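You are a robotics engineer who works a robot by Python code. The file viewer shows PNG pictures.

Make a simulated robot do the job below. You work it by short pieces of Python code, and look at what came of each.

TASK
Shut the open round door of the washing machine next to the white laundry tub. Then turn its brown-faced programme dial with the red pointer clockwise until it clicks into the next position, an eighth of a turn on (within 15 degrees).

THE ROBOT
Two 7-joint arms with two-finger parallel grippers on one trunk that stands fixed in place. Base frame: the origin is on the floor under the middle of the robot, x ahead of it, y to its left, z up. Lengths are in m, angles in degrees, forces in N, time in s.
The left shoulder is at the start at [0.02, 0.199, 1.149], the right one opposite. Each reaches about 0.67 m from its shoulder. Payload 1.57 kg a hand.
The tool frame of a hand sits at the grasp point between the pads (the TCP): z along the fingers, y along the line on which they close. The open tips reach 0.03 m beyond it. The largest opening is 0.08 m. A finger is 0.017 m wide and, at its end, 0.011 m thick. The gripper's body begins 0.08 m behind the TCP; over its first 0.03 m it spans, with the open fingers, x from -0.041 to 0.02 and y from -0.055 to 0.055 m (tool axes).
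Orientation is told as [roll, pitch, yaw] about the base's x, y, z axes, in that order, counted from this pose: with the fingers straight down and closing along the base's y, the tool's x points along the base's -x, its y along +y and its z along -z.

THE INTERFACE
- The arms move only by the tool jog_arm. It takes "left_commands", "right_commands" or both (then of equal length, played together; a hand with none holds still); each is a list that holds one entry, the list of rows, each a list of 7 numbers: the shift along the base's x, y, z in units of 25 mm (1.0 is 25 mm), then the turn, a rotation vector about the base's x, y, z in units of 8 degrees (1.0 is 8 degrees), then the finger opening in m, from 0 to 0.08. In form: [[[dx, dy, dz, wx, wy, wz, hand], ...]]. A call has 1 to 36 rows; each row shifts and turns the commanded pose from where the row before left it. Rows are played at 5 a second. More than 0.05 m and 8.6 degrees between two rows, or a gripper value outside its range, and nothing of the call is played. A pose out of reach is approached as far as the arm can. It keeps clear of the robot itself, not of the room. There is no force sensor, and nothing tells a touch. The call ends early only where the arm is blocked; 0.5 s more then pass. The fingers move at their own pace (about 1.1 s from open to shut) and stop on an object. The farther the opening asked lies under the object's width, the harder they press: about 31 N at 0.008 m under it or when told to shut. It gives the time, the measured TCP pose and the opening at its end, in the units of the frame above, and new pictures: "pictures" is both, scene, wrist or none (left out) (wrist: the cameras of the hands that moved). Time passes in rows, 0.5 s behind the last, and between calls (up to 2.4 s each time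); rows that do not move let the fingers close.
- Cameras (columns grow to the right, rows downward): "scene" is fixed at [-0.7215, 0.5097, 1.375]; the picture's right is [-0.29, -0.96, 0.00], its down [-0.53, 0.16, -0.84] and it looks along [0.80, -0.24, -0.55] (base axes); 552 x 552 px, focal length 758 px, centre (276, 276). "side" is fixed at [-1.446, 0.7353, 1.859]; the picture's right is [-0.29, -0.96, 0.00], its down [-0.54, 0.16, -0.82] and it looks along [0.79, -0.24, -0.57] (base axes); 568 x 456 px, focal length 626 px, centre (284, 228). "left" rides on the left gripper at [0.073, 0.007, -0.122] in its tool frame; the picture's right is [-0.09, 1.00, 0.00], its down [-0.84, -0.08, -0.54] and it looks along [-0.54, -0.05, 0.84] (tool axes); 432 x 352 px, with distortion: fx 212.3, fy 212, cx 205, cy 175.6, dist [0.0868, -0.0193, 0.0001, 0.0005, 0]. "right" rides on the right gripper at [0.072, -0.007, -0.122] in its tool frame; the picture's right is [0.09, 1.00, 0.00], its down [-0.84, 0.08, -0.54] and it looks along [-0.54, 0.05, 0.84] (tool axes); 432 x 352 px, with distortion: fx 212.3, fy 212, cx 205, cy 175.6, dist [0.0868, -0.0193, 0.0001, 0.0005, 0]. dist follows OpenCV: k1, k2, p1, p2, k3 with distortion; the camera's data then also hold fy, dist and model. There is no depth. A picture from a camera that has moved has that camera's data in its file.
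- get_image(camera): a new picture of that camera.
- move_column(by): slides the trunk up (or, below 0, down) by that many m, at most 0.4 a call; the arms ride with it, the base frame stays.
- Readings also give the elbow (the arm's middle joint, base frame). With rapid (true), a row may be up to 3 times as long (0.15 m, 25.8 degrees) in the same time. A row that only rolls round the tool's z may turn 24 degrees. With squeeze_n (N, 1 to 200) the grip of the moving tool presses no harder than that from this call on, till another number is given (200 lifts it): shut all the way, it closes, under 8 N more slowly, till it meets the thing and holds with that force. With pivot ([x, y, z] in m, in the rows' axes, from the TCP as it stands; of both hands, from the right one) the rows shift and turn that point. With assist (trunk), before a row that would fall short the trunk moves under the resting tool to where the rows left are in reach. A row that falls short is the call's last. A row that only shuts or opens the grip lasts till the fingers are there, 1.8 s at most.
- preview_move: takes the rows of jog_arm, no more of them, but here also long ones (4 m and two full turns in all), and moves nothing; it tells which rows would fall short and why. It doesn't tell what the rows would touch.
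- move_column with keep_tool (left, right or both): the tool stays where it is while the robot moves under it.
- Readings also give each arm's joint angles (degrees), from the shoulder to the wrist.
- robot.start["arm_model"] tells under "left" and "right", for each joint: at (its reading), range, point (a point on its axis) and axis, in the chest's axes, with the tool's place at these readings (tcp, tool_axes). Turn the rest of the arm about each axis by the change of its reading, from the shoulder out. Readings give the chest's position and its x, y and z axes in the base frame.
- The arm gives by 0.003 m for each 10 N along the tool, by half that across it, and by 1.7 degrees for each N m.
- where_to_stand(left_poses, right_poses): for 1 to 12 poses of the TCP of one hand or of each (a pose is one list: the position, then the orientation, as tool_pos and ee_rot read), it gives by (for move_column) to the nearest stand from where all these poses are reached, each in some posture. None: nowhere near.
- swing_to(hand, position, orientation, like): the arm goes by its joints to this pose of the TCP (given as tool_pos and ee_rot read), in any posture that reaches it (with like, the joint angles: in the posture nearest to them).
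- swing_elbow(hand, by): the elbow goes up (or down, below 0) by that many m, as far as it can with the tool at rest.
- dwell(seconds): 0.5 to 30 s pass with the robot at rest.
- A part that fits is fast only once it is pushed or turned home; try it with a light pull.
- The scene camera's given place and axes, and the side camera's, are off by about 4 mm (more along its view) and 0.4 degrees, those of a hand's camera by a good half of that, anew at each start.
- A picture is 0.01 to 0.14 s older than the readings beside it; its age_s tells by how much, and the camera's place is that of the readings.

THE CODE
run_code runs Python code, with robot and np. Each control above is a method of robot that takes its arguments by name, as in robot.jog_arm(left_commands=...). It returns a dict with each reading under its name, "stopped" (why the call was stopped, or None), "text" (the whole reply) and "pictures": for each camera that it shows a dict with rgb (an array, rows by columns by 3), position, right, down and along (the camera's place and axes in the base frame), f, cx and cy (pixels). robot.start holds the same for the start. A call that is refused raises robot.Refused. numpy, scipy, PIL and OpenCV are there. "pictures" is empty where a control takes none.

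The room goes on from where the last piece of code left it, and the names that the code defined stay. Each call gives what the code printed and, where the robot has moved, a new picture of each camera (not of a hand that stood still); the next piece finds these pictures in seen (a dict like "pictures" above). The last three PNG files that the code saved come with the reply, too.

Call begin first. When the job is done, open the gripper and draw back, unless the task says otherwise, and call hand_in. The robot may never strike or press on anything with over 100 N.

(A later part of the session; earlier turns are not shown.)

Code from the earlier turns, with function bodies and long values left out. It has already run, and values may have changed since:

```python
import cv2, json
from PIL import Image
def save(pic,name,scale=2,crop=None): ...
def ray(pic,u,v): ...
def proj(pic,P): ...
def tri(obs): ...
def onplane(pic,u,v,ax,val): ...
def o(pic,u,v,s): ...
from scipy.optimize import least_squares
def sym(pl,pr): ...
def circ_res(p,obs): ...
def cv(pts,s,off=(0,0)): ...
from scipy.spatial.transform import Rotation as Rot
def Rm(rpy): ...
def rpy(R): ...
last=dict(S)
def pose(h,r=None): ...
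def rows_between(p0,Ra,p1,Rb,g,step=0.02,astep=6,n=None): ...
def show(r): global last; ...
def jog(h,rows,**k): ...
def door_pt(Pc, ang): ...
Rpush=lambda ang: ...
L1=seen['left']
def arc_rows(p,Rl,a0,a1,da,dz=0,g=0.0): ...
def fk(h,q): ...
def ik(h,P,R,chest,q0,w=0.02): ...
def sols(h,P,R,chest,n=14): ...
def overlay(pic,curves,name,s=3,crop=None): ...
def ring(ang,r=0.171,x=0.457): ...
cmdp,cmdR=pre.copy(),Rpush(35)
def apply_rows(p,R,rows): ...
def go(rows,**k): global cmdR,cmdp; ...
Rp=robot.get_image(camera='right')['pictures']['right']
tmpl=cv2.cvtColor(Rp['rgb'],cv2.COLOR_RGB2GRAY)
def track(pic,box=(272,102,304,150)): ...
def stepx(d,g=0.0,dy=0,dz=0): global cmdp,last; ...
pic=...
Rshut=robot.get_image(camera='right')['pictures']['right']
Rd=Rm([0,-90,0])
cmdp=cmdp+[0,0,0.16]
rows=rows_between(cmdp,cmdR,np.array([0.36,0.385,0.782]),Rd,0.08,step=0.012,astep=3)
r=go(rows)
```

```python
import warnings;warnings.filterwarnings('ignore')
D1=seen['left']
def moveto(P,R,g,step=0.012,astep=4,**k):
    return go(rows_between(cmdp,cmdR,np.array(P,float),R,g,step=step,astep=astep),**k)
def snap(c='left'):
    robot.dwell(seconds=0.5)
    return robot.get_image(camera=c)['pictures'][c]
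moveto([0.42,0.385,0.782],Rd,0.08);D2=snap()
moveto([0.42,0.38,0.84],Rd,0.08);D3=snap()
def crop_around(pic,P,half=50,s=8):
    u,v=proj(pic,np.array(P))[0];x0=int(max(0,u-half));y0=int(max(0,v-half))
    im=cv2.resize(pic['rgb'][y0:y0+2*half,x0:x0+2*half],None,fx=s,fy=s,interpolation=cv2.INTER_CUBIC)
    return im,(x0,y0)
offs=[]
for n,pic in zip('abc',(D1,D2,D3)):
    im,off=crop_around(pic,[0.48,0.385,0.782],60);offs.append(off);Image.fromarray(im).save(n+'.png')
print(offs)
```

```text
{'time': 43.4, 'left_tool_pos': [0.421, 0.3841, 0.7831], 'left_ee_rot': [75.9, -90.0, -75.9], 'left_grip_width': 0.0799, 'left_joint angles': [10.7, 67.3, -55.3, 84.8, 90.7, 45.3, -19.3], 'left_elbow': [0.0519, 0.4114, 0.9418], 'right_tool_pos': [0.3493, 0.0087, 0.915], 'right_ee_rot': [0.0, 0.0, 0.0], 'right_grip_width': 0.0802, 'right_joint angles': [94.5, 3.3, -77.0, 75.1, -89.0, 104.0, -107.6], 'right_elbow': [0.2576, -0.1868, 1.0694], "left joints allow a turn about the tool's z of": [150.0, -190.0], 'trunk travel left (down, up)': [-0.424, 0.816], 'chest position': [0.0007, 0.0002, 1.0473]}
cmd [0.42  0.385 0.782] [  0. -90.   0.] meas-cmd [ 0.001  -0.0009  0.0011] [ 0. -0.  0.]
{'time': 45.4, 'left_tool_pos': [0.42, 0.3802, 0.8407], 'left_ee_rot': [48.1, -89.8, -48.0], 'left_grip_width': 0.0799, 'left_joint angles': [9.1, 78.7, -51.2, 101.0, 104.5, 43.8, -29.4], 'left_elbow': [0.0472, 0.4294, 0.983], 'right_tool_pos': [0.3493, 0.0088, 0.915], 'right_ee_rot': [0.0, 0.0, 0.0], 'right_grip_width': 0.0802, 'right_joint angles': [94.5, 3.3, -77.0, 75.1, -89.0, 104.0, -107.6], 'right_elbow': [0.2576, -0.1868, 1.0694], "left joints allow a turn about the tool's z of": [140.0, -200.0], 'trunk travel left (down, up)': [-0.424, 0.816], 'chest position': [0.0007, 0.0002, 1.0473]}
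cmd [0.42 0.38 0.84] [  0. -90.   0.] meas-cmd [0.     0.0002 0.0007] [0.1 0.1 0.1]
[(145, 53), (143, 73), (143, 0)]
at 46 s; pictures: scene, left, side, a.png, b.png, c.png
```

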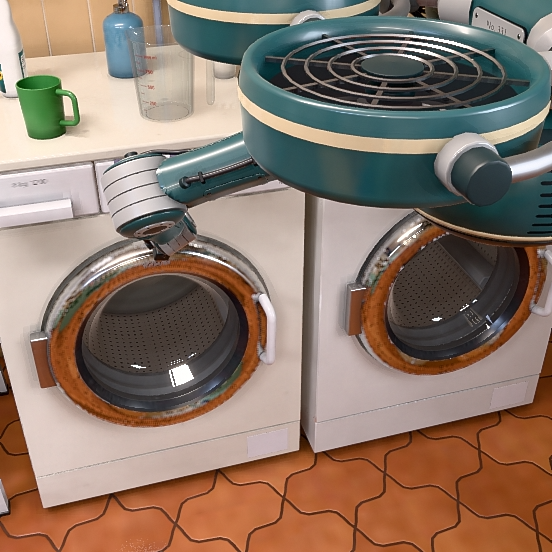

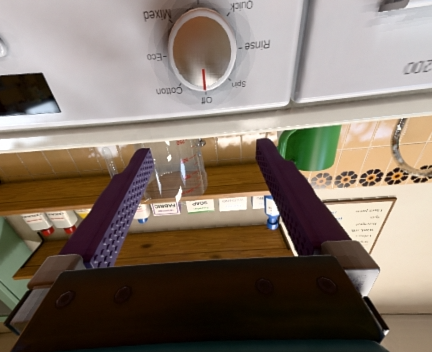

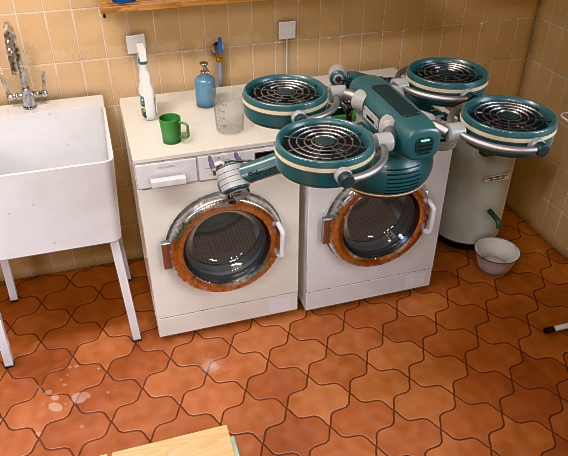

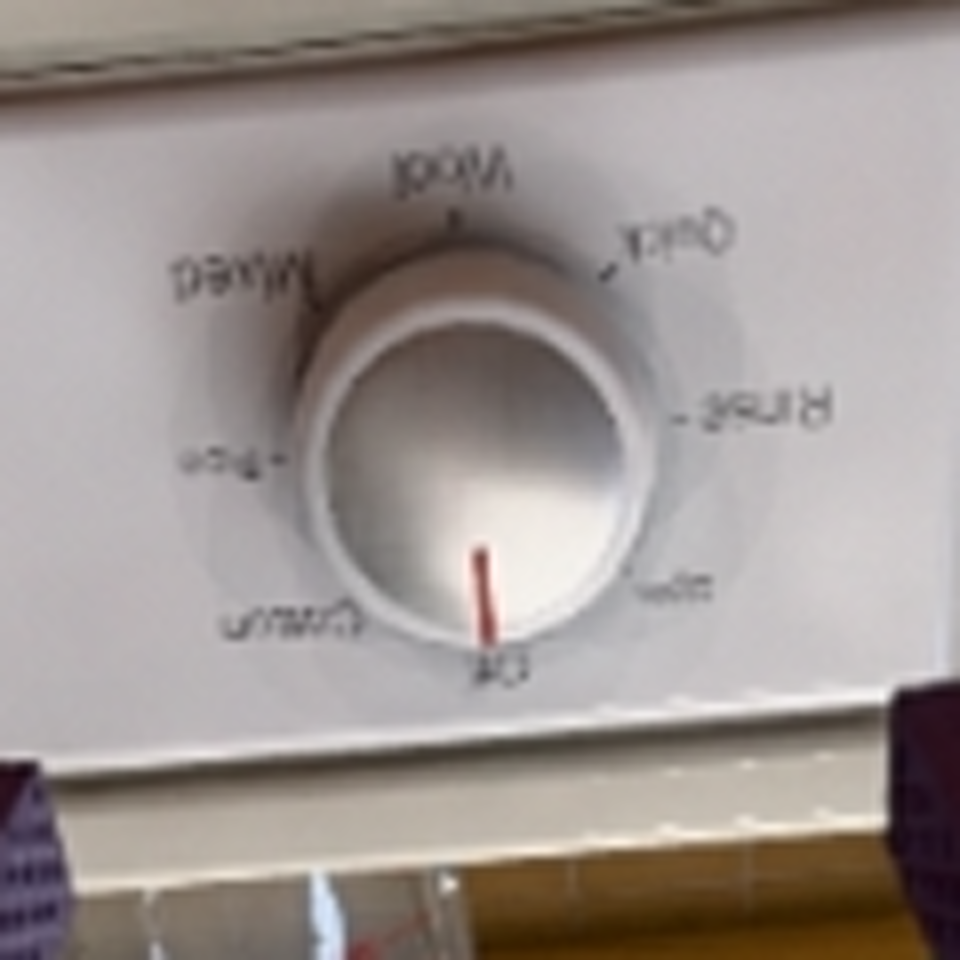

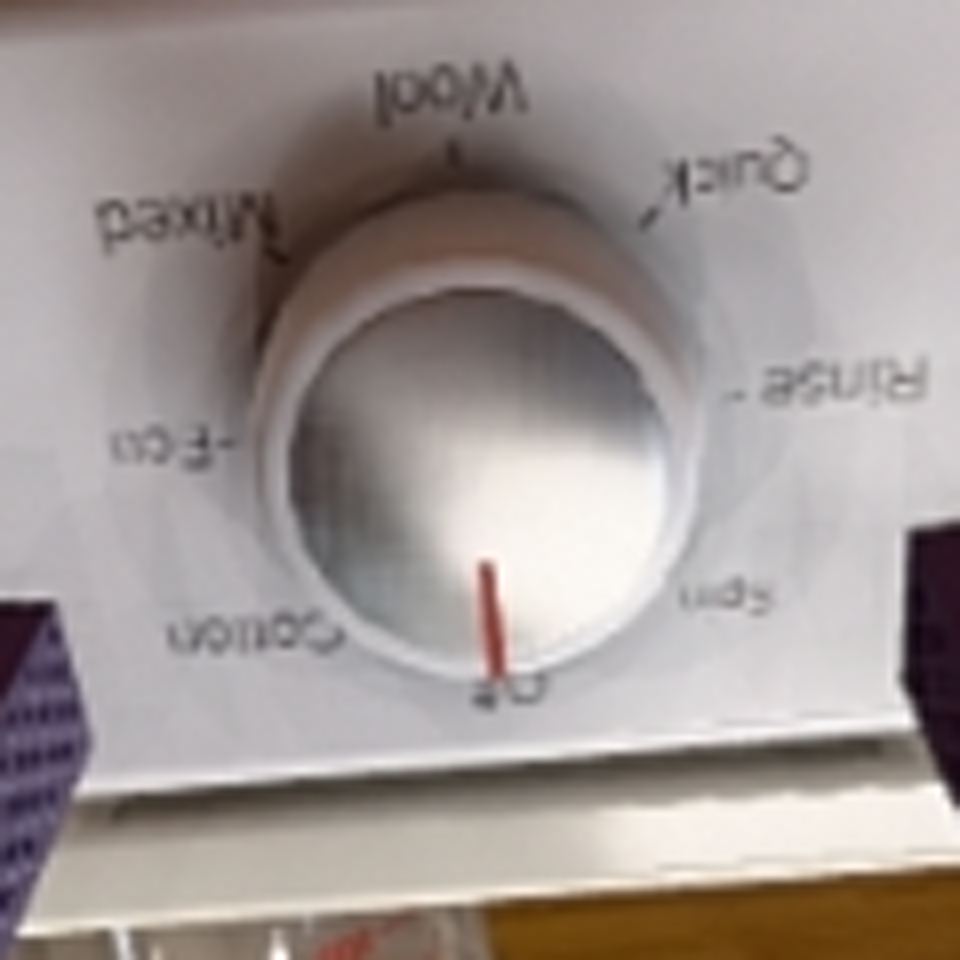

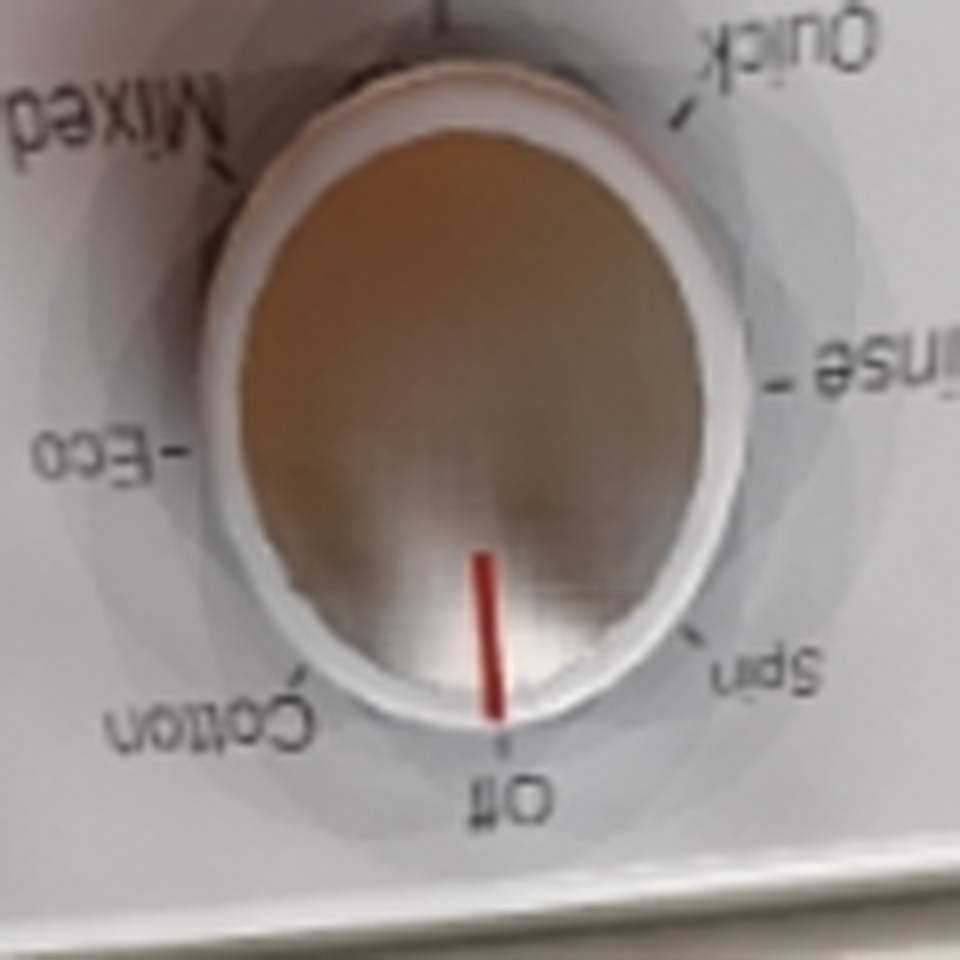

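```python
def c8(pic,off,u,v): return (pic,(u+.5)/8-.5+off[0],(v+.5)/8-.5+off[1])
Ds=(D1,D2,D3)
def t3(*pts): return tri([c8(p,o_,*q) for p,o_,q in zip(Ds,offs,pts)])
print('ptr in',t3((479,547),(486,561),(483,551)))
print('ptr out',t3((489,645),(498,679),(494,720)))
print('quick',t3((609,272),(651,217),(682,113)))
print('rinse',t3((679,421),(735,396),(778,384)))
print('eco',t3((279,460),(228,443),(175,452)))
print('mixed',t3((315,304),(278,257),(222,171)))
obs=[(D1,cv([(326,470),(365,372),(470,321),(575,360),(623,460),(590,570),(370,585)],8,offs[0])),
     (D2,cv([(288,480),(340,350),(470,287),(600,332),(666,460),(345,615),(625,595)],8,offs[1])),
     (D3,cv([(240,400),(290,235),(460,128),(630,215),(706,410),(660,570),(320,615),(430,688)],8,offs[2])),
     (L1,cv([(208,325),(250,235),(335,204),(400,235),(415,290),(370,380),(290,415),(228,385)],8,(245,40)))]
s=least_squares(circ_res,[0.476,0.383,0.782,0.01,0.02],args=(obs,),diff_step=1e-3);print(s.x.round(4),s.fun.round(1))
for pic,off,a,b in((D3,offs[2],(200,400),(750,390)),(D2,offs[1],(252,440),(704,420))):
    for x in(0.48,0.49,0.497): print(x,onplane(*c8(pic,off,*a),0,x),onplane(*c8(pic,off,*b),0,x))
# fingertip inner corners seen by the hand camera (tool frame)
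p,R=pose('left')
for u,v in((149.3,148.0),(256.3,139.5)):
    o_,d=ray(D3,u,v);ot=R.T@(o_-p);dt=R.T@d;print('tip',(ot+dt*(0.03-ot[2])/dt[2]).round(4))
```

```text
ptr in (array([0.4759, 0.3839, 0.7888]), [0.0007, 0.0004, 0.0003])
ptr out (array([0.4744, 0.3838, 0.8029]), [0.0005, 0.0005, 0.0001])
quick (array([0.4961, 0.4049, 0.7587]), [0.0007, 0.0006, 0.0001])
rinse (array([0.4962, 0.4139, 0.7798]), [0.0005, 0.0006, 0.0001])
eco (array([0.4964, 0.354 , 0.7798]), [0.0002, 0.0001, 0.0001])
mixed (array([0.4961, 0.3631, 0.7589]), [0.0004, 0.0005, 0.0002])
[ 0.4751  0.3839  0.7796 -0.0439  0.0206] [ 0.2  0.2  0.1 -0.3 -0.5 -0.2  0.4 -0.5 -0.2  0.9  0.7  0.4  0.4  0.8
 -0.6 -0.6  0.2 -0.5  0.5 -0.2 -0.8  0.3  1.1  0.9 -0.3 -0.8 -1.1 -0.9
  0.2  0.8]
0.48 [0.48   0.3599 0.7752] [0.48   0.4091 0.7791]
0.49 [0.49   0.3584 0.7755] [0.49   0.4103 0.7796]
0.497 [0.497  0.3573 0.7758] [0.497  0.4112 0.78  ]
0.48 [0.48   0.3599 0.7738] [0.48   0.4094 0.7762]
0.49 [0.49   0.3581 0.7773] [0.49   0.4103 0.7799]
0.497 [0.497  0.3568 0.7798] [0.497  0.4109 0.7824]
tip [ 0.004  -0.0425  0.03  ]
tip [0.0036 0.0399 0.03  ]
at 46 s; pictures: none, as the robot has not moved
```

```python
moveto([0.425,0.385,0.7795],Rd,0.068)
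moveto([0.4615,0.385,0.7795],Rd,0.068,step=0.005)
D4=snap();save(D4,'a.png',5,(110,80,300,230))
Rq=robot.get_image(camera='right')['pictures']['right'];save(Rq,'b.png',5,(300,130,432,270))
```

```text
{'time': 47.4, 'left_tool_pos': [0.4259, 0.3838, 0.7806], 'left_ee_rot': [129.8, -89.9, -129.8], 'left_grip_width': 0.0681, 'left_joint angles': [10.8, 65.6, -54.0, 83.0, 88.9, 44.1, -18.5], 'left_elbow': [0.0579, 0.4086, 0.9326], 'right_tool_pos': [0.3493, 0.0087, 0.915], 'right_ee_rot': [0.0, 0.0, 0.0], 'right_grip_width': 0.0802, 'right_joint angles': [94.5, 3.3, -77.0, 75.1, -89.0, 104.0, -107.6], 'right_elbow': [0.2576, -0.1868, 1.0694], "left joints allow a turn about the tool's z of": [150.0, -190.0], 'trunk travel left (down, up)': [-0.424, 0.816], 'chest position': [0.0007, 0.0001, 1.0473]}
cmd [0.425  0.385  0.7795] [  0. -90.   0.] meas-cmd [ 0.0009 -0.0012  0.0011] [ 0.1 -0.1  0. ]
{'time': 49.4, 'left_tool_pos': [0.4633, 0.3845, 0.7812], 'left_ee_rot': [117.3, -89.8, -117.3], 'left_grip_width': 0.0681, 'left_joint angles': [20.6, 59.6, -57.5, 72.9, 85.1, 39.0, -14.4], 'left_elbow': [0.0849, 0.3948, 0.9222], 'right_tool_pos': [0.3495, 0.0087, 0.9151], 'right_ee_rot': [0.0, 0.0, 0.0], 'right_grip_width': 0.0802, 'right_joint angles': [94.3, 3.4, -77.1, 75.3, -89.1, 103.8, -107.5], 'right_elbow': [0.2586, -0.1888, 1.0728], "left joints allow a turn about the tool's z of": [160.0, -180.0], 'trunk travel left (down, up)': [-0.424, 0.816], 'chest position': [0.0005, 0.0002, 1.0487]}
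cmd [0.4615 0.385  0.7795] [  0. -90.   0.] meas-cmd [ 0.0018 -0.0005  0.0017] [ 0.2 -0.1  0. ]
at 50 s; pictures: scene, left, side, a.png, b.png
```

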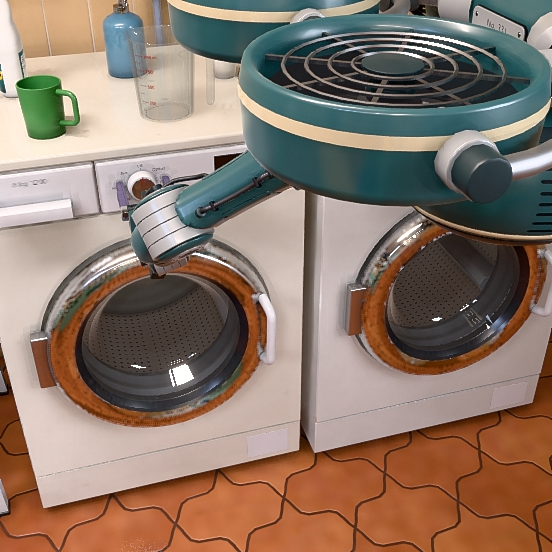

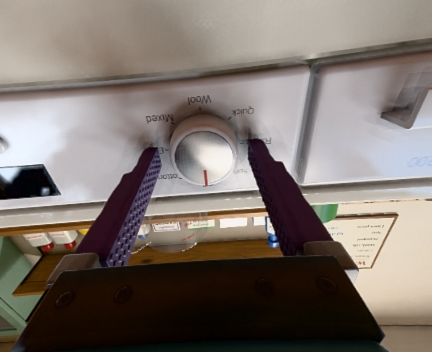

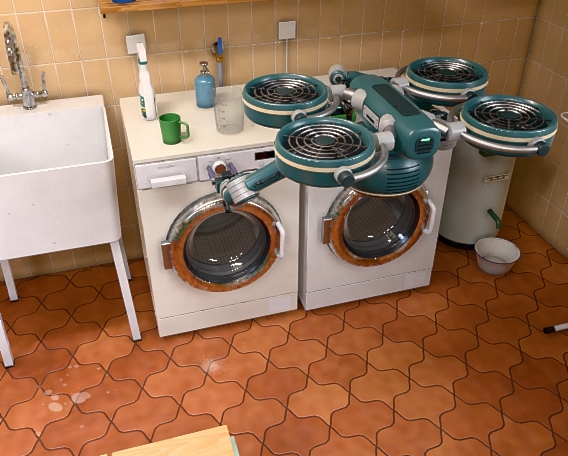

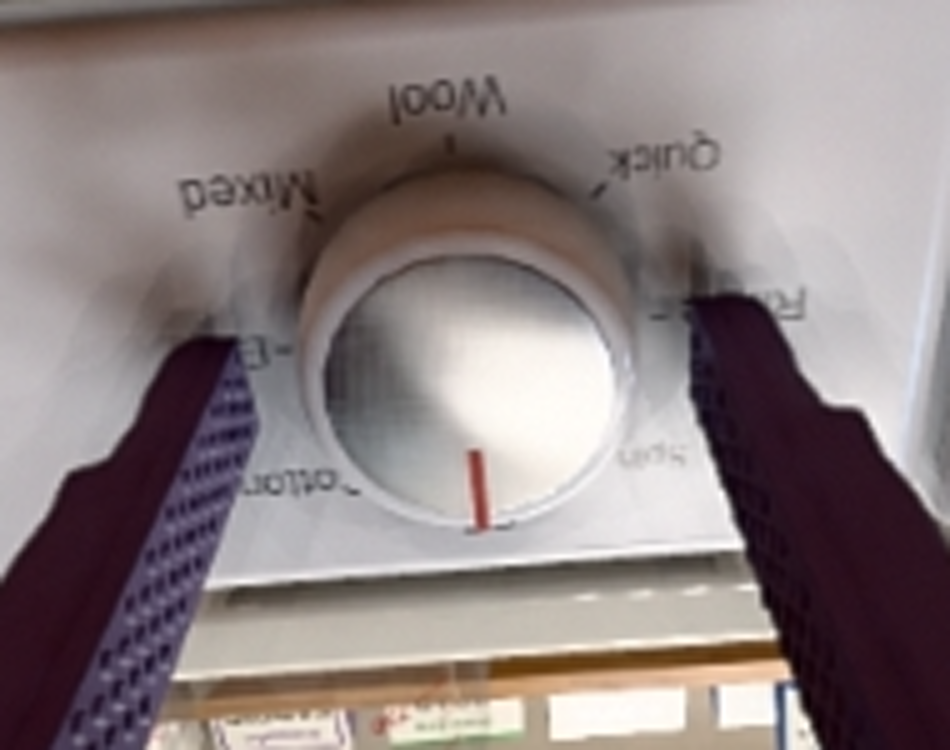

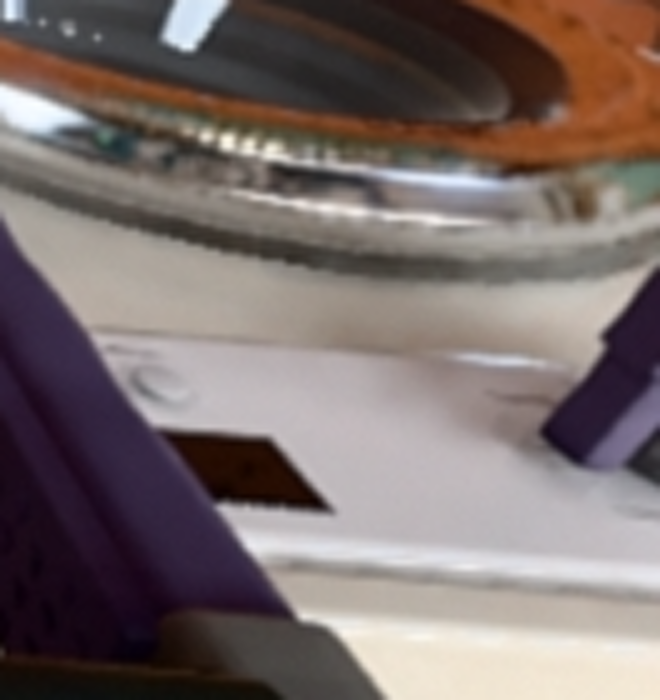

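```python
p,R=pose('left')
def c5(u,v): return (u+.5)/5-.5+110,(v+.5)/5-.5+80
for name,(u,v) in dict(Llow=(238,337),Lup=(258,425),Rlow=(692,298),Rup=(690,385)).items():
    o_,d=ray(D4,*c5(u,v));ot=R.T@(o_-p);dt=R.T@d
    ysign=-1 if name[0]=='L' else 1
    print(name,(ot+dt*(0.03-ot[2])/dt[2]).round(4),(o_+d*(0.03-ot[2])/dt[2]).round(4))
print('eco',onplane(D4,*c5(284,350),0,0.4962),'rinse',onplane(D4,*c5(660,317),0,0.4962), 'wool',onplane(D4,*c5(449,144),0,0.4962),'ptr',onplane(D4,*c5(475,450),0,0.4755))
```

```text
Llow [ 0.0055 -0.0375  0.03  ] [0.4933 0.347  0.7756]
Lup [-0.0103 -0.0377  0.03  ] [0.4933 0.3468 0.7915]
Rlow [0.0055 0.0328 0.03  ] [0.4933 0.4173 0.7758]
Rup [-0.0094  0.0328  0.03  ] [0.4933 0.4172 0.7908]
eco [0.4962 0.353  0.7798] rinse [0.4962 0.4129 0.7798] wool [0.4962 0.3828 0.7501] ptr [0.4755 0.3829 0.7889]
at 50 s; pictures: none, as the robot has not moved
```

```python
moveto(cmdp+[0,0.0006,-0.002],Rd,0.068)
r=go([[0,0,0,0,0,0,0.0]]*7,squeeze_n=20)
D5=snap();save(D5,'a.png',5,(110,80,300,230))
rows=[[0,0,0,2.5/8,0,0,0.0]]*18
print(robot.preview_move(left_commands=[rows])['text'])
```

```text
{'time': 50.3, 'left_tool_pos': [0.4636, 0.3852, 0.7787], 'left_ee_rot': [103.5, -89.7, -103.4], 'left_grip_width': 0.0681, 'left_joint angles': [20.8, 59.2, -57.8, 72.1, 84.4, 39.1, -13.6], 'left_elbow': [0.0808, 0.3938, 0.9227], 'right_tool_pos': [0.3493, 0.0088, 0.915], 'right_ee_rot': [0.0, 0.0, 0.0], 'right_grip_width': 0.0802, 'right_joint angles': [94.3, 3.4, -77.1, 75.3, -89.1, 103.8, -107.5], 'right_elbow': [0.2586, -0.1888, 1.0728], "left joints allow a turn about the tool's z of": [160.0, -180.0], 'trunk travel left (down, up)': [-0.424, 0.816], 'chest position': [0.0004, 0.0002, 1.0487]}
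cmd [0.4615 0.3856 0.7775] [  0. -90.   0.] meas-cmd [ 0.0021 -0.0004  0.0012] [ 0.3 -0.1  0.1]
{'time': 52.7, 'left_tool_pos': [0.4637, 0.3849, 0.7788], 'left_ee_rot': [110.4, -89.7, -110.5], 'left_grip_width': 0.0513, 'left_joint angles': [20.8, 59.2, -57.8, 72.1, 84.4, 39.2, -13.6], 'left_elbow': [0.0827, 0.3929, 0.9214], 'right_tool_pos': [0.3493, 0.0088, 0.915], 'right_ee_rot': [0.0, 0.0, 0.0], 'right_grip_width': 0.0802, 'right_joint angles': [94.3, 3.4, -77.1, 75.3, -89.1, 103.8, -107.5], 'right_elbow': [0.2586, -0.1888, 1.0728], "left joints allow a turn about the tool's z of": [160.0, -180.0], 'trunk travel left (down, up)': [-0.424, 0.816], 'chest position': [0.0004, 0.0002, 1.0487]}
cmd [0.4615 0.3856 0.7775] [  0. -90.   0.] meas-cmd [ 0.0022 -0.0007  0.0013] [ 0.3 -0.1 -0.1]
every row is in reach
at 53 s; pictures: scene, left, side, a.png
```

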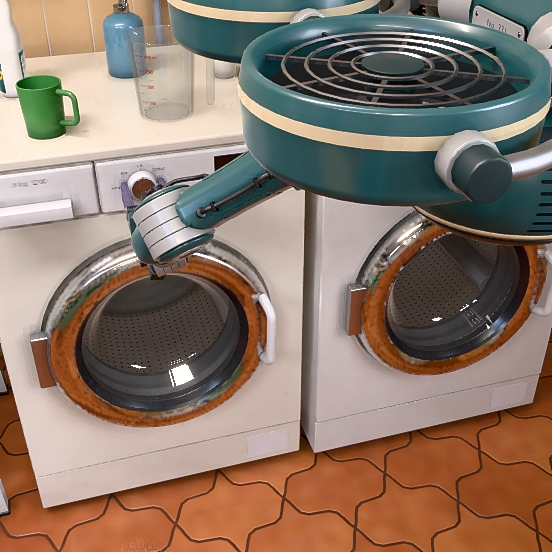

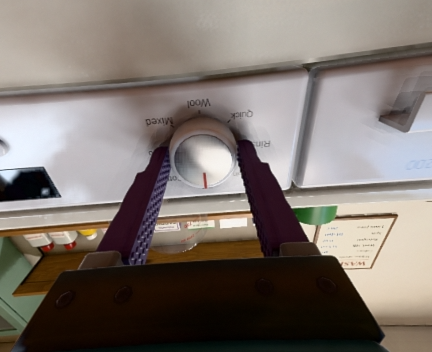

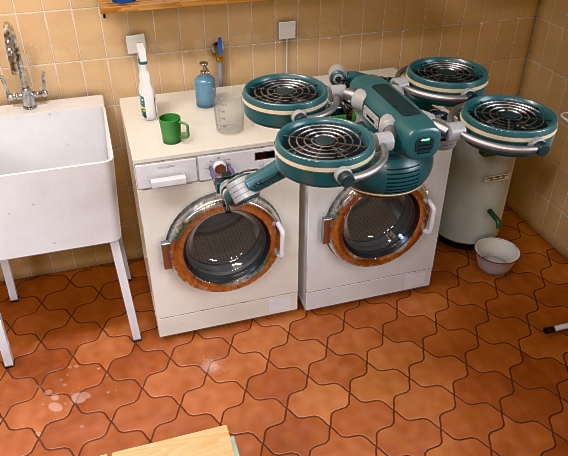

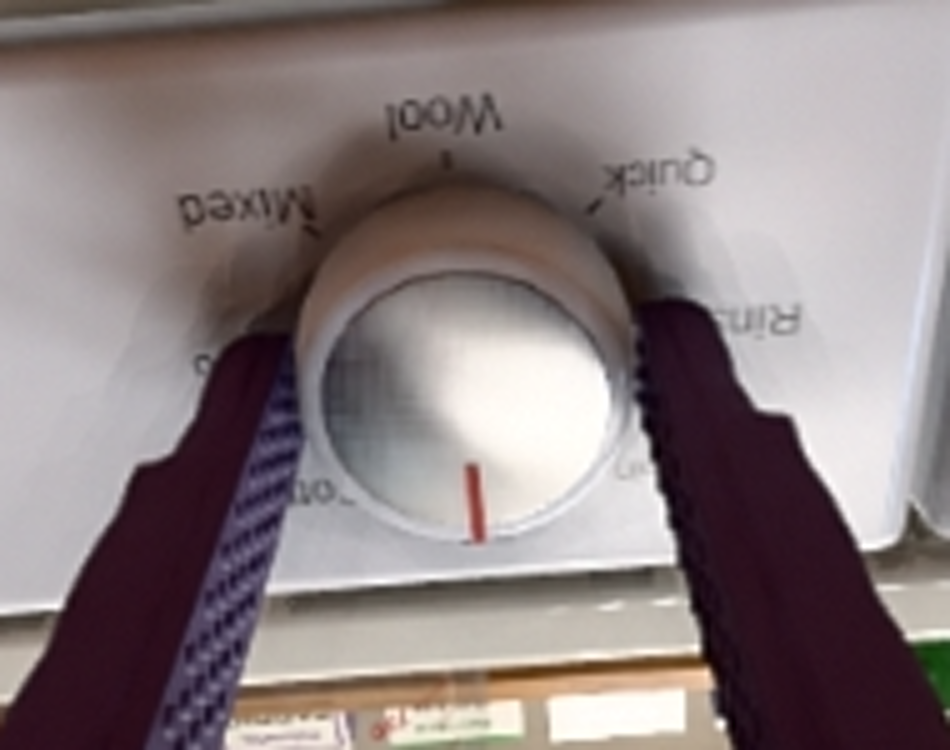

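```python
def pointer(pic,x=0.4752):
    im=pic['rgb'].astype(int);u0,v0=proj(pic,np.array([x,0.384,0.78]))[0]
    w=im[...,0]-np.maximum(im[...,1],im[...,2]);m=(w>35)&(im[...,1]-im[...,2]<18)
    vs,us=np.nonzero(m);Q=np.array([onplane(pic,u,v,0,x) for u,v in zip(us,vs) if abs(u-u0)<60 and abs(v-v0)<60])
    Q=Q[np.hypot(Q[:,1]-0.384,Q[:,2]-0.78)<0.026][:,1:];c=Q.mean(0);d=np.linalg.svd(Q-c)[2][0]
    if d@(c-[0.384,0.78])<0:d=-d
    return round(np.degrees(np.arctan2(-d[0],d[1])),1),round(np.degrees(np.arctan2(-(c[0]-0.3835),c[1]-0.78)),1),len(Q)
print('before',pointer(D3),pointer(D5))
r=go([[0,0,0,2.5/8,0,0,0.0]]*8)
D6=snap();save(D6,'a.png',5,(110,80,300,230));print(pointer(D6))
```

```text
before (np.float64(1.6), np.float64(-1.7), 78) (np.float64(0.9), np.float64(3.7), 47)
{'time': 55.1, 'left_tool_pos': [0.463, 0.3854, 0.7775], 'left_ee_rot': [89.9, -70.0, -90.1], 'left_grip_width': 0.0513, 'left_joint angles': [19.8, 59.0, -56.1, 72.2, 83.7, 38.5, -33.6], 'left_elbow': [0.0817, 0.3928, 0.9199], 'right_tool_pos': [0.3488, 0.0085, 0.9156], 'right_ee_rot': [0.0, 0.0, 0.0], 'right_grip_width': 0.0802, 'right_joint angles': [94.3, 3.4, -77.1, 75.3, -89.1, 103.8, -107.5], 'right_elbow': [0.2586, -0.1888, 1.0728], "left joints allow a turn about the tool's z of": [140.0, -200.0], 'trunk travel left (down, up)': [-0.424, 0.816], 'chest position': [0.0006, -0.0003, 1.0487]}
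cmd [0.4615 0.3856 0.7775] [ 90. -70. -90.] meas-cmd [ 0.0015 -0.0002 -0.    ] [ 0.   0.  -0.2]
(np.float64(20.7), np.float64(27.4), 49)
at 56 s; pictures: scene, left, side, a.png
```

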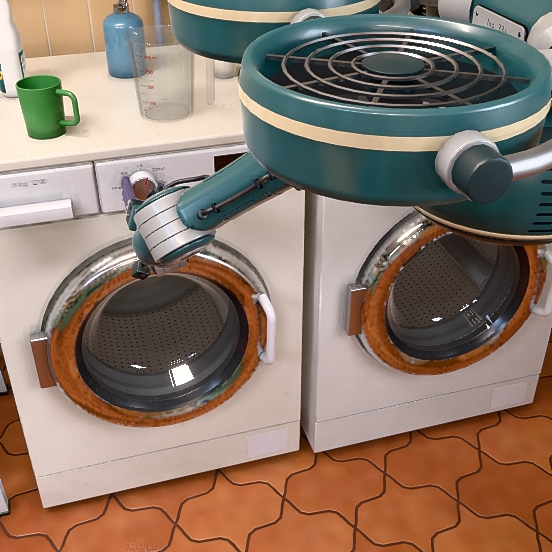

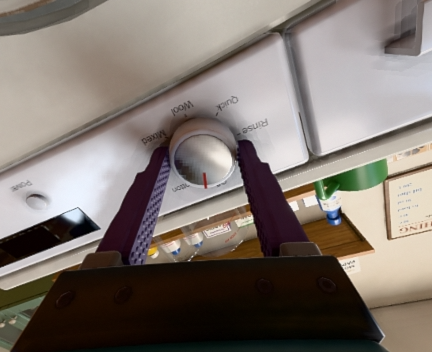

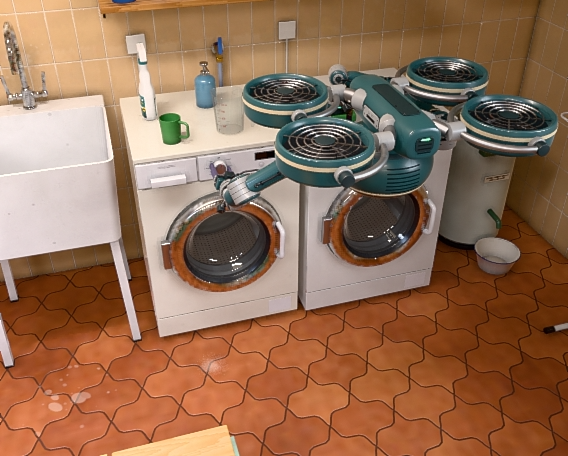

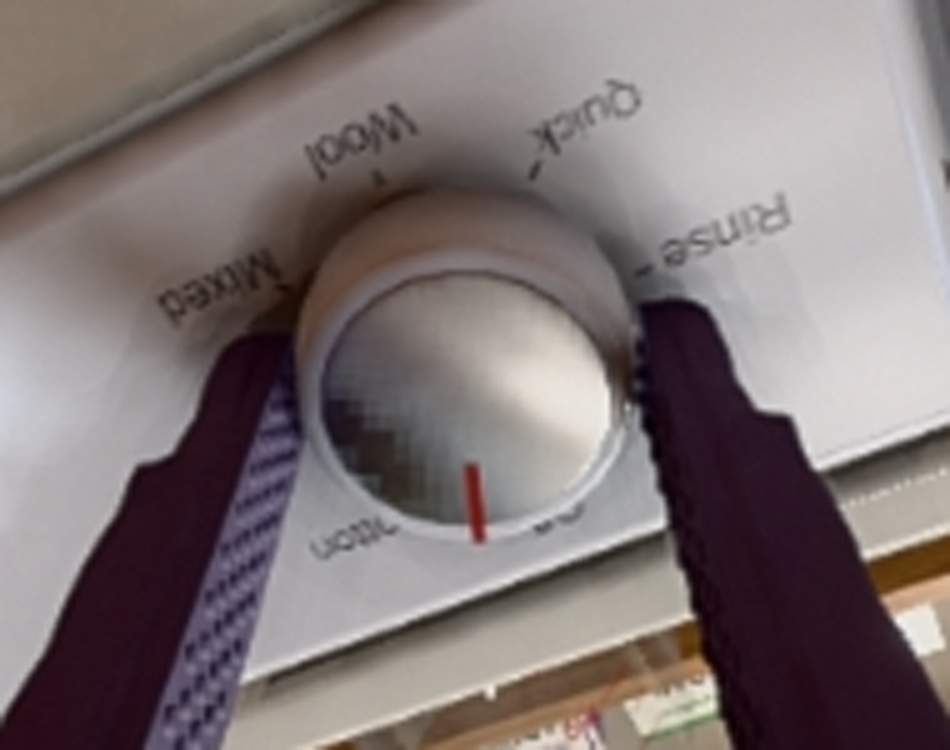

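```python
r=go([[0,0,0,2.5/8,0,0,0.0]]*10)
D7=snap();save(D7,'a.png',5,(110,80,300,230));print(pointer(D7))
```

```text
{'time': 58.1, 'left_tool_pos': [0.463, 0.3844, 0.7774], 'left_ee_rot': [90.0, -44.7, -90.2], 'left_grip_width': 0.0513, 'left_joint angles': [18.6, 58.4, -54.0, 72.1, 82.3, 37.7, -58.5], 'left_elbow': [0.0819, 0.3933, 0.917], 'right_tool_pos': [0.3488, 0.0085, 0.9157], 'right_ee_rot': [0.0, 0.0, 0.0], 'right_grip_width': 0.0802, 'right_joint angles': [94.3, 3.4, -77.1, 75.3, -89.1, 103.8, -107.5], 'right_elbow': [0.2586, -0.1888, 1.0728], "left joints allow a turn about the tool's z of": [200.0, -230.0], 'trunk travel left (down, up)': [-0.424, 0.816], 'chest position': [0.0006, -0.0003, 1.0487]}
cmd [0.4615 0.3856 0.7775] [ 90. -45. -90.] meas-cmd [ 0.0015 -0.0012 -0.0001] [ 0.3 -0.  -0.2]
(np.float64(46.5), np.float64(59.8), 63)
at 59 s; pictures: scene, left, side, a.png
```

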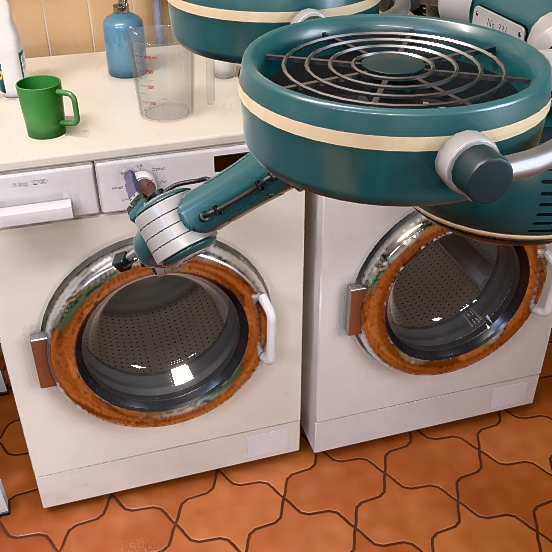

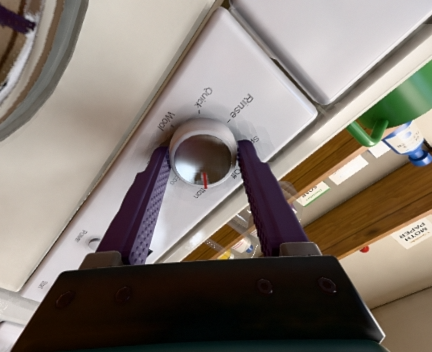

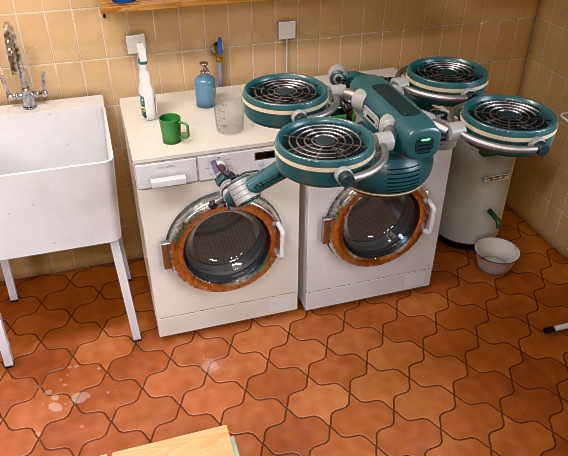

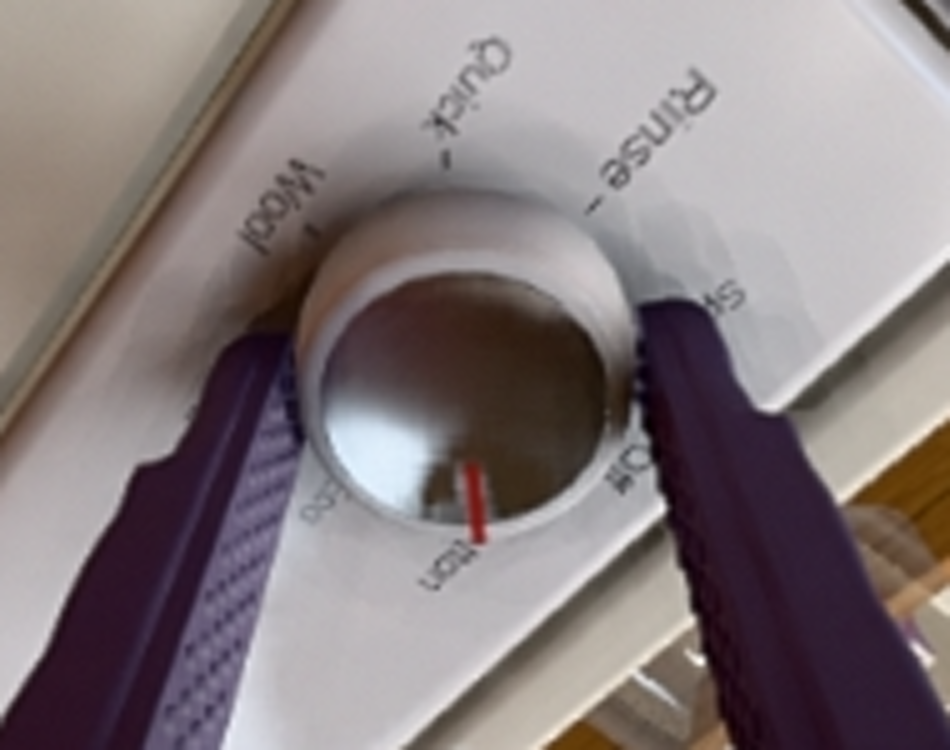

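```python
r=go([[0,0,0,0,0,0,0.075]]*6)
assert last['left_grip_width']>0.07
moveto([0.415,0.3856,0.7775],cmdR,0.08,step=0.008)
moveto([0.42,0.38,0.84],Rd,0.08,astep=5)
D8=snap();im,_=crop_around(D8,[0.48,0.385,0.782],60);Image.fromarray(im[::-1,::-1]).save('a.png');print(pointer(D3),pointer(D8))
```

```text
{'time': 60.4, 'left_tool_pos': [0.4632, 0.3851, 0.7785], 'left_ee_rot': [90.0, -44.8, -90.1], 'left_grip_width': 0.0752, 'left_joint angles': [18.5, 58.7, -53.9, 72.4, 82.5, 37.7, -58.6], 'left_elbow': [0.08, 0.3888, 0.9198], 'right_tool_pos': [0.3488, 0.009, 0.9162], 'right_ee_rot': [0.0, 0.0, 0.0], 'right_grip_width': 0.0802, 'right_joint angles': [94.3, 3.4, -77.1, 75.3, -89.1, 103.8, -107.5], 'right_elbow': [0.2586, -0.1888, 1.0728], "left joints allow a turn about the tool's z of": [200.0, -230.0], 'trunk travel left (down, up)': [-0.424, 0.816], 'chest position': [0.0004, 0.0002, 1.0487]}
cmd [0.4615 0.3856 0.7775] [ 90. -45. -90.] meas-cmd [ 0.0017 -0.0005  0.001 ] [ 0.2 -0.  -0.1]
{'time': 62.0, 'left_tool_pos': [0.4161, 0.3849, 0.7787], 'left_ee_rot': [90.0, -44.8, -90.1], 'left_grip_width': 0.0802, 'left_joint angles': [7.4, 66.2, -52.0, 83.9, 88.0, 45.1, -63.3], 'left_elbow': [0.0525, 0.4074, 0.9339], 'right_tool_pos': [0.3487, 0.009, 0.9162], 'right_ee_rot': [0.0, 0.0, 0.0], 'right_grip_width': 0.0802, 'right_joint angles': [94.3, 3.4, -77.1, 75.3, -89.1, 103.8, -107.5], 'right_elbow': [0.2586, -0.1888, 1.0728], "left joints allow a turn about the tool's z of": [110.0, -230.0], 'trunk travel left (down, up)': [-0.424, 0.816], 'chest position': [0.0003, 0.0002, 1.0487]}
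cmd [0.415  0.3856 0.7775] [ 90. -45. -90.] meas-cmd [ 0.0011 -0.0007  0.0012] [ 0.2 -0.  -0.1]
{'time': 64.5, 'left_tool_pos': [0.4208, 0.3798, 0.8396], 'left_ee_rot': [62.7, -89.9, -63.1], 'left_grip_width': 0.0802, 'left_joint angles': [7.0, 77.6, -48.7, 100.0, 102.8, 43.0, -28.6], 'left_elbow': [0.0457, 0.4309, 0.9837], 'right_tool_pos': [0.3488, 0.009, 0.9162], 'right_ee_rot': [0.0, 0.0, 0.0], 'right_grip_width': 0.0802, 'right_joint angles': [94.2, 3.4, -77.1, 75.3, -89.2, 103.7, -107.5], 'right_elbow': [0.2586, -0.1888, 1.0728], "left joints allow a turn about the tool's z of": [140.0, -200.0], 'trunk travel left (down, up)': [-0.424, 0.816], 'chest position': [0.0004, 0.0002, 1.0491]}
cmd [0.42 0.38 0.84] [ -0. -90.   0.] meas-cmd [ 0.0008 -0.0002 -0.0004] [ 0.1  0.  -0.4]
(np.float64(1.6), np.float64(-1.7), 78) (np.float64(44.9), np.float64(44.2), 102)
at 65 s; pictures: scene, left, side, a.png
```

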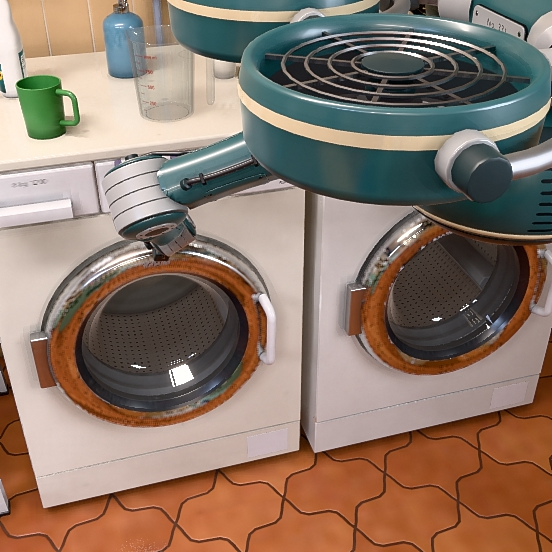

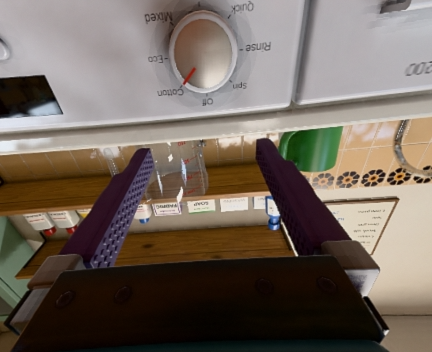

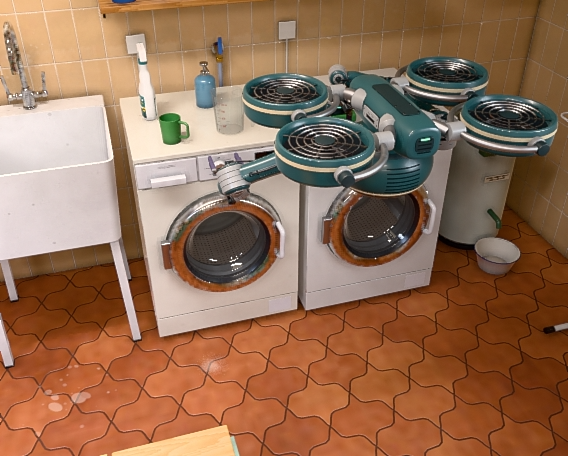

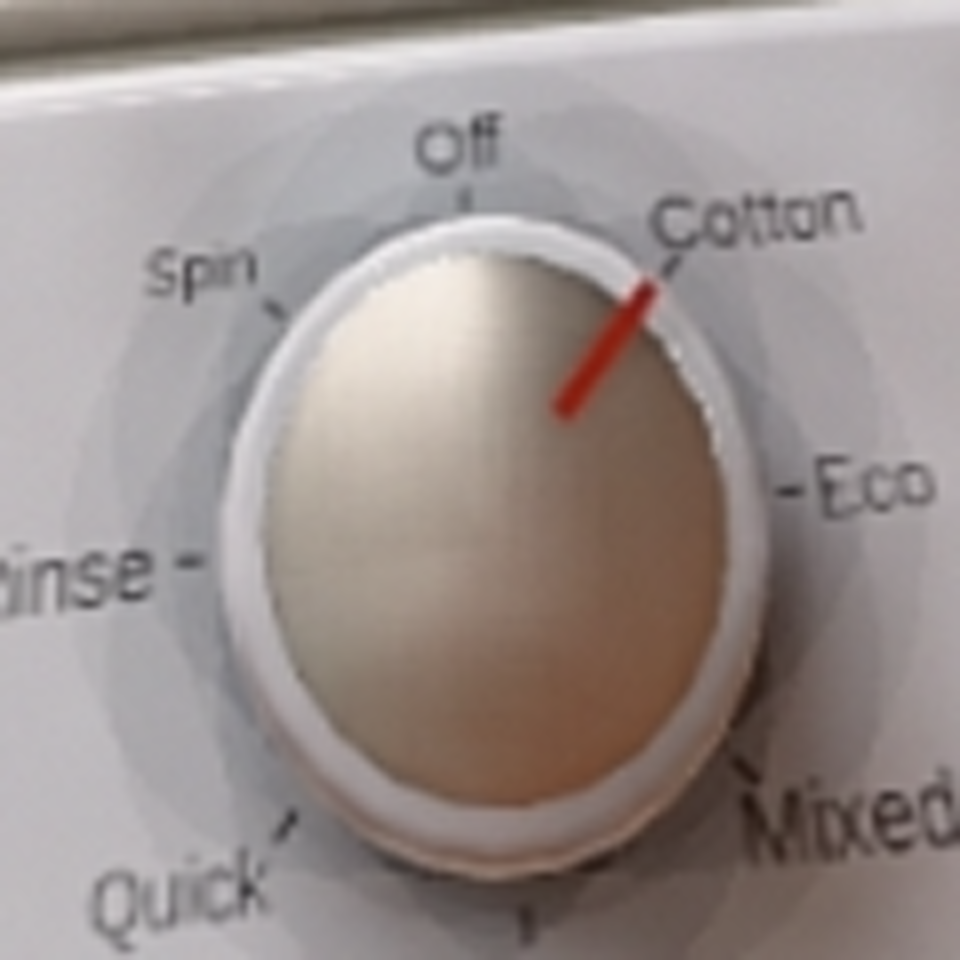

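```python
moveto([0.30,0.385,0.80],Rm([0,-70,0]),0.08)
r=robot.move_column(by=0.10);show(r)
F=snap('scene');FR=robot.get_image(camera='right')['pictures']['right']
overlay(F,[(ring(0),(0,255,0),1)],'a.png',s=2)
overlay(FR,[(ring(0),(0,255,0),1)],'b.png',s=3,crop=(0,40,432,230))
```

```text
{'time': 67.6, 'left_tool_pos': [0.3011, 0.3846, 0.8014], 'left_ee_rot': [0.3, -70.1, -0.4], 'left_grip_width': 0.0802, 'left_joint angles': [-7.5, 102.7, -62.3, 121.7, 111.0, 55.3, -25.0], 'left_elbow': [0.0382, 0.4347, 1.0748], 'right_tool_pos': [0.3488, 0.0089, 0.9162], 'right_ee_rot': [0.0, 0.0, 0.0], 'right_grip_width': 0.0802, 'right_joint angles': [94.2, 3.4, -77.1, 75.3, -89.2, 103.7, -107.5], 'right_elbow': [0.2586, -0.1888, 1.0728], "left joints allow a turn about the tool's z of": [140.0, -200.0], 'trunk travel left (down, up)': [-0.424, 0.816], 'chest position': [0.0004, 0.0002, 1.0491]}
cmd [0.3   0.385 0.8  ] [ -0. -70.   0.] meas-cmd [ 0.0011 -0.0004  0.0014] [ 0.1 -0.1 -0.1]
{'time': 69.5, 'left_tool_pos': [0.3005, 0.3855, 0.9013], 'left_ee_rot': [0.2, -70.0, -0.4], 'left_grip_width': 0.0802, 'left_joint angles': [-6.5, 102.8, -63.1, 121.8, 110.9, 55.0, -25.0], 'left_elbow': [0.0337, 0.434, 1.1776], 'right_tool_pos': [0.3489, 0.0086, 1.0143], 'right_ee_rot': [0.0, 0.0, 0.0], 'right_grip_width': 0.0802, 'right_joint angles': [94.0, 3.4, -76.8, 75.3, -89.5, 104.0, -107.5], 'right_elbow': [0.2574, -0.1899, 1.1715], 'trunk travel left (down, up)': [-0.524, 0.716], 'chest position': [0.0001, 0.0003, 1.1479]}
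at 70 s; pictures: scene, right, left, side, a.png, b.png
```

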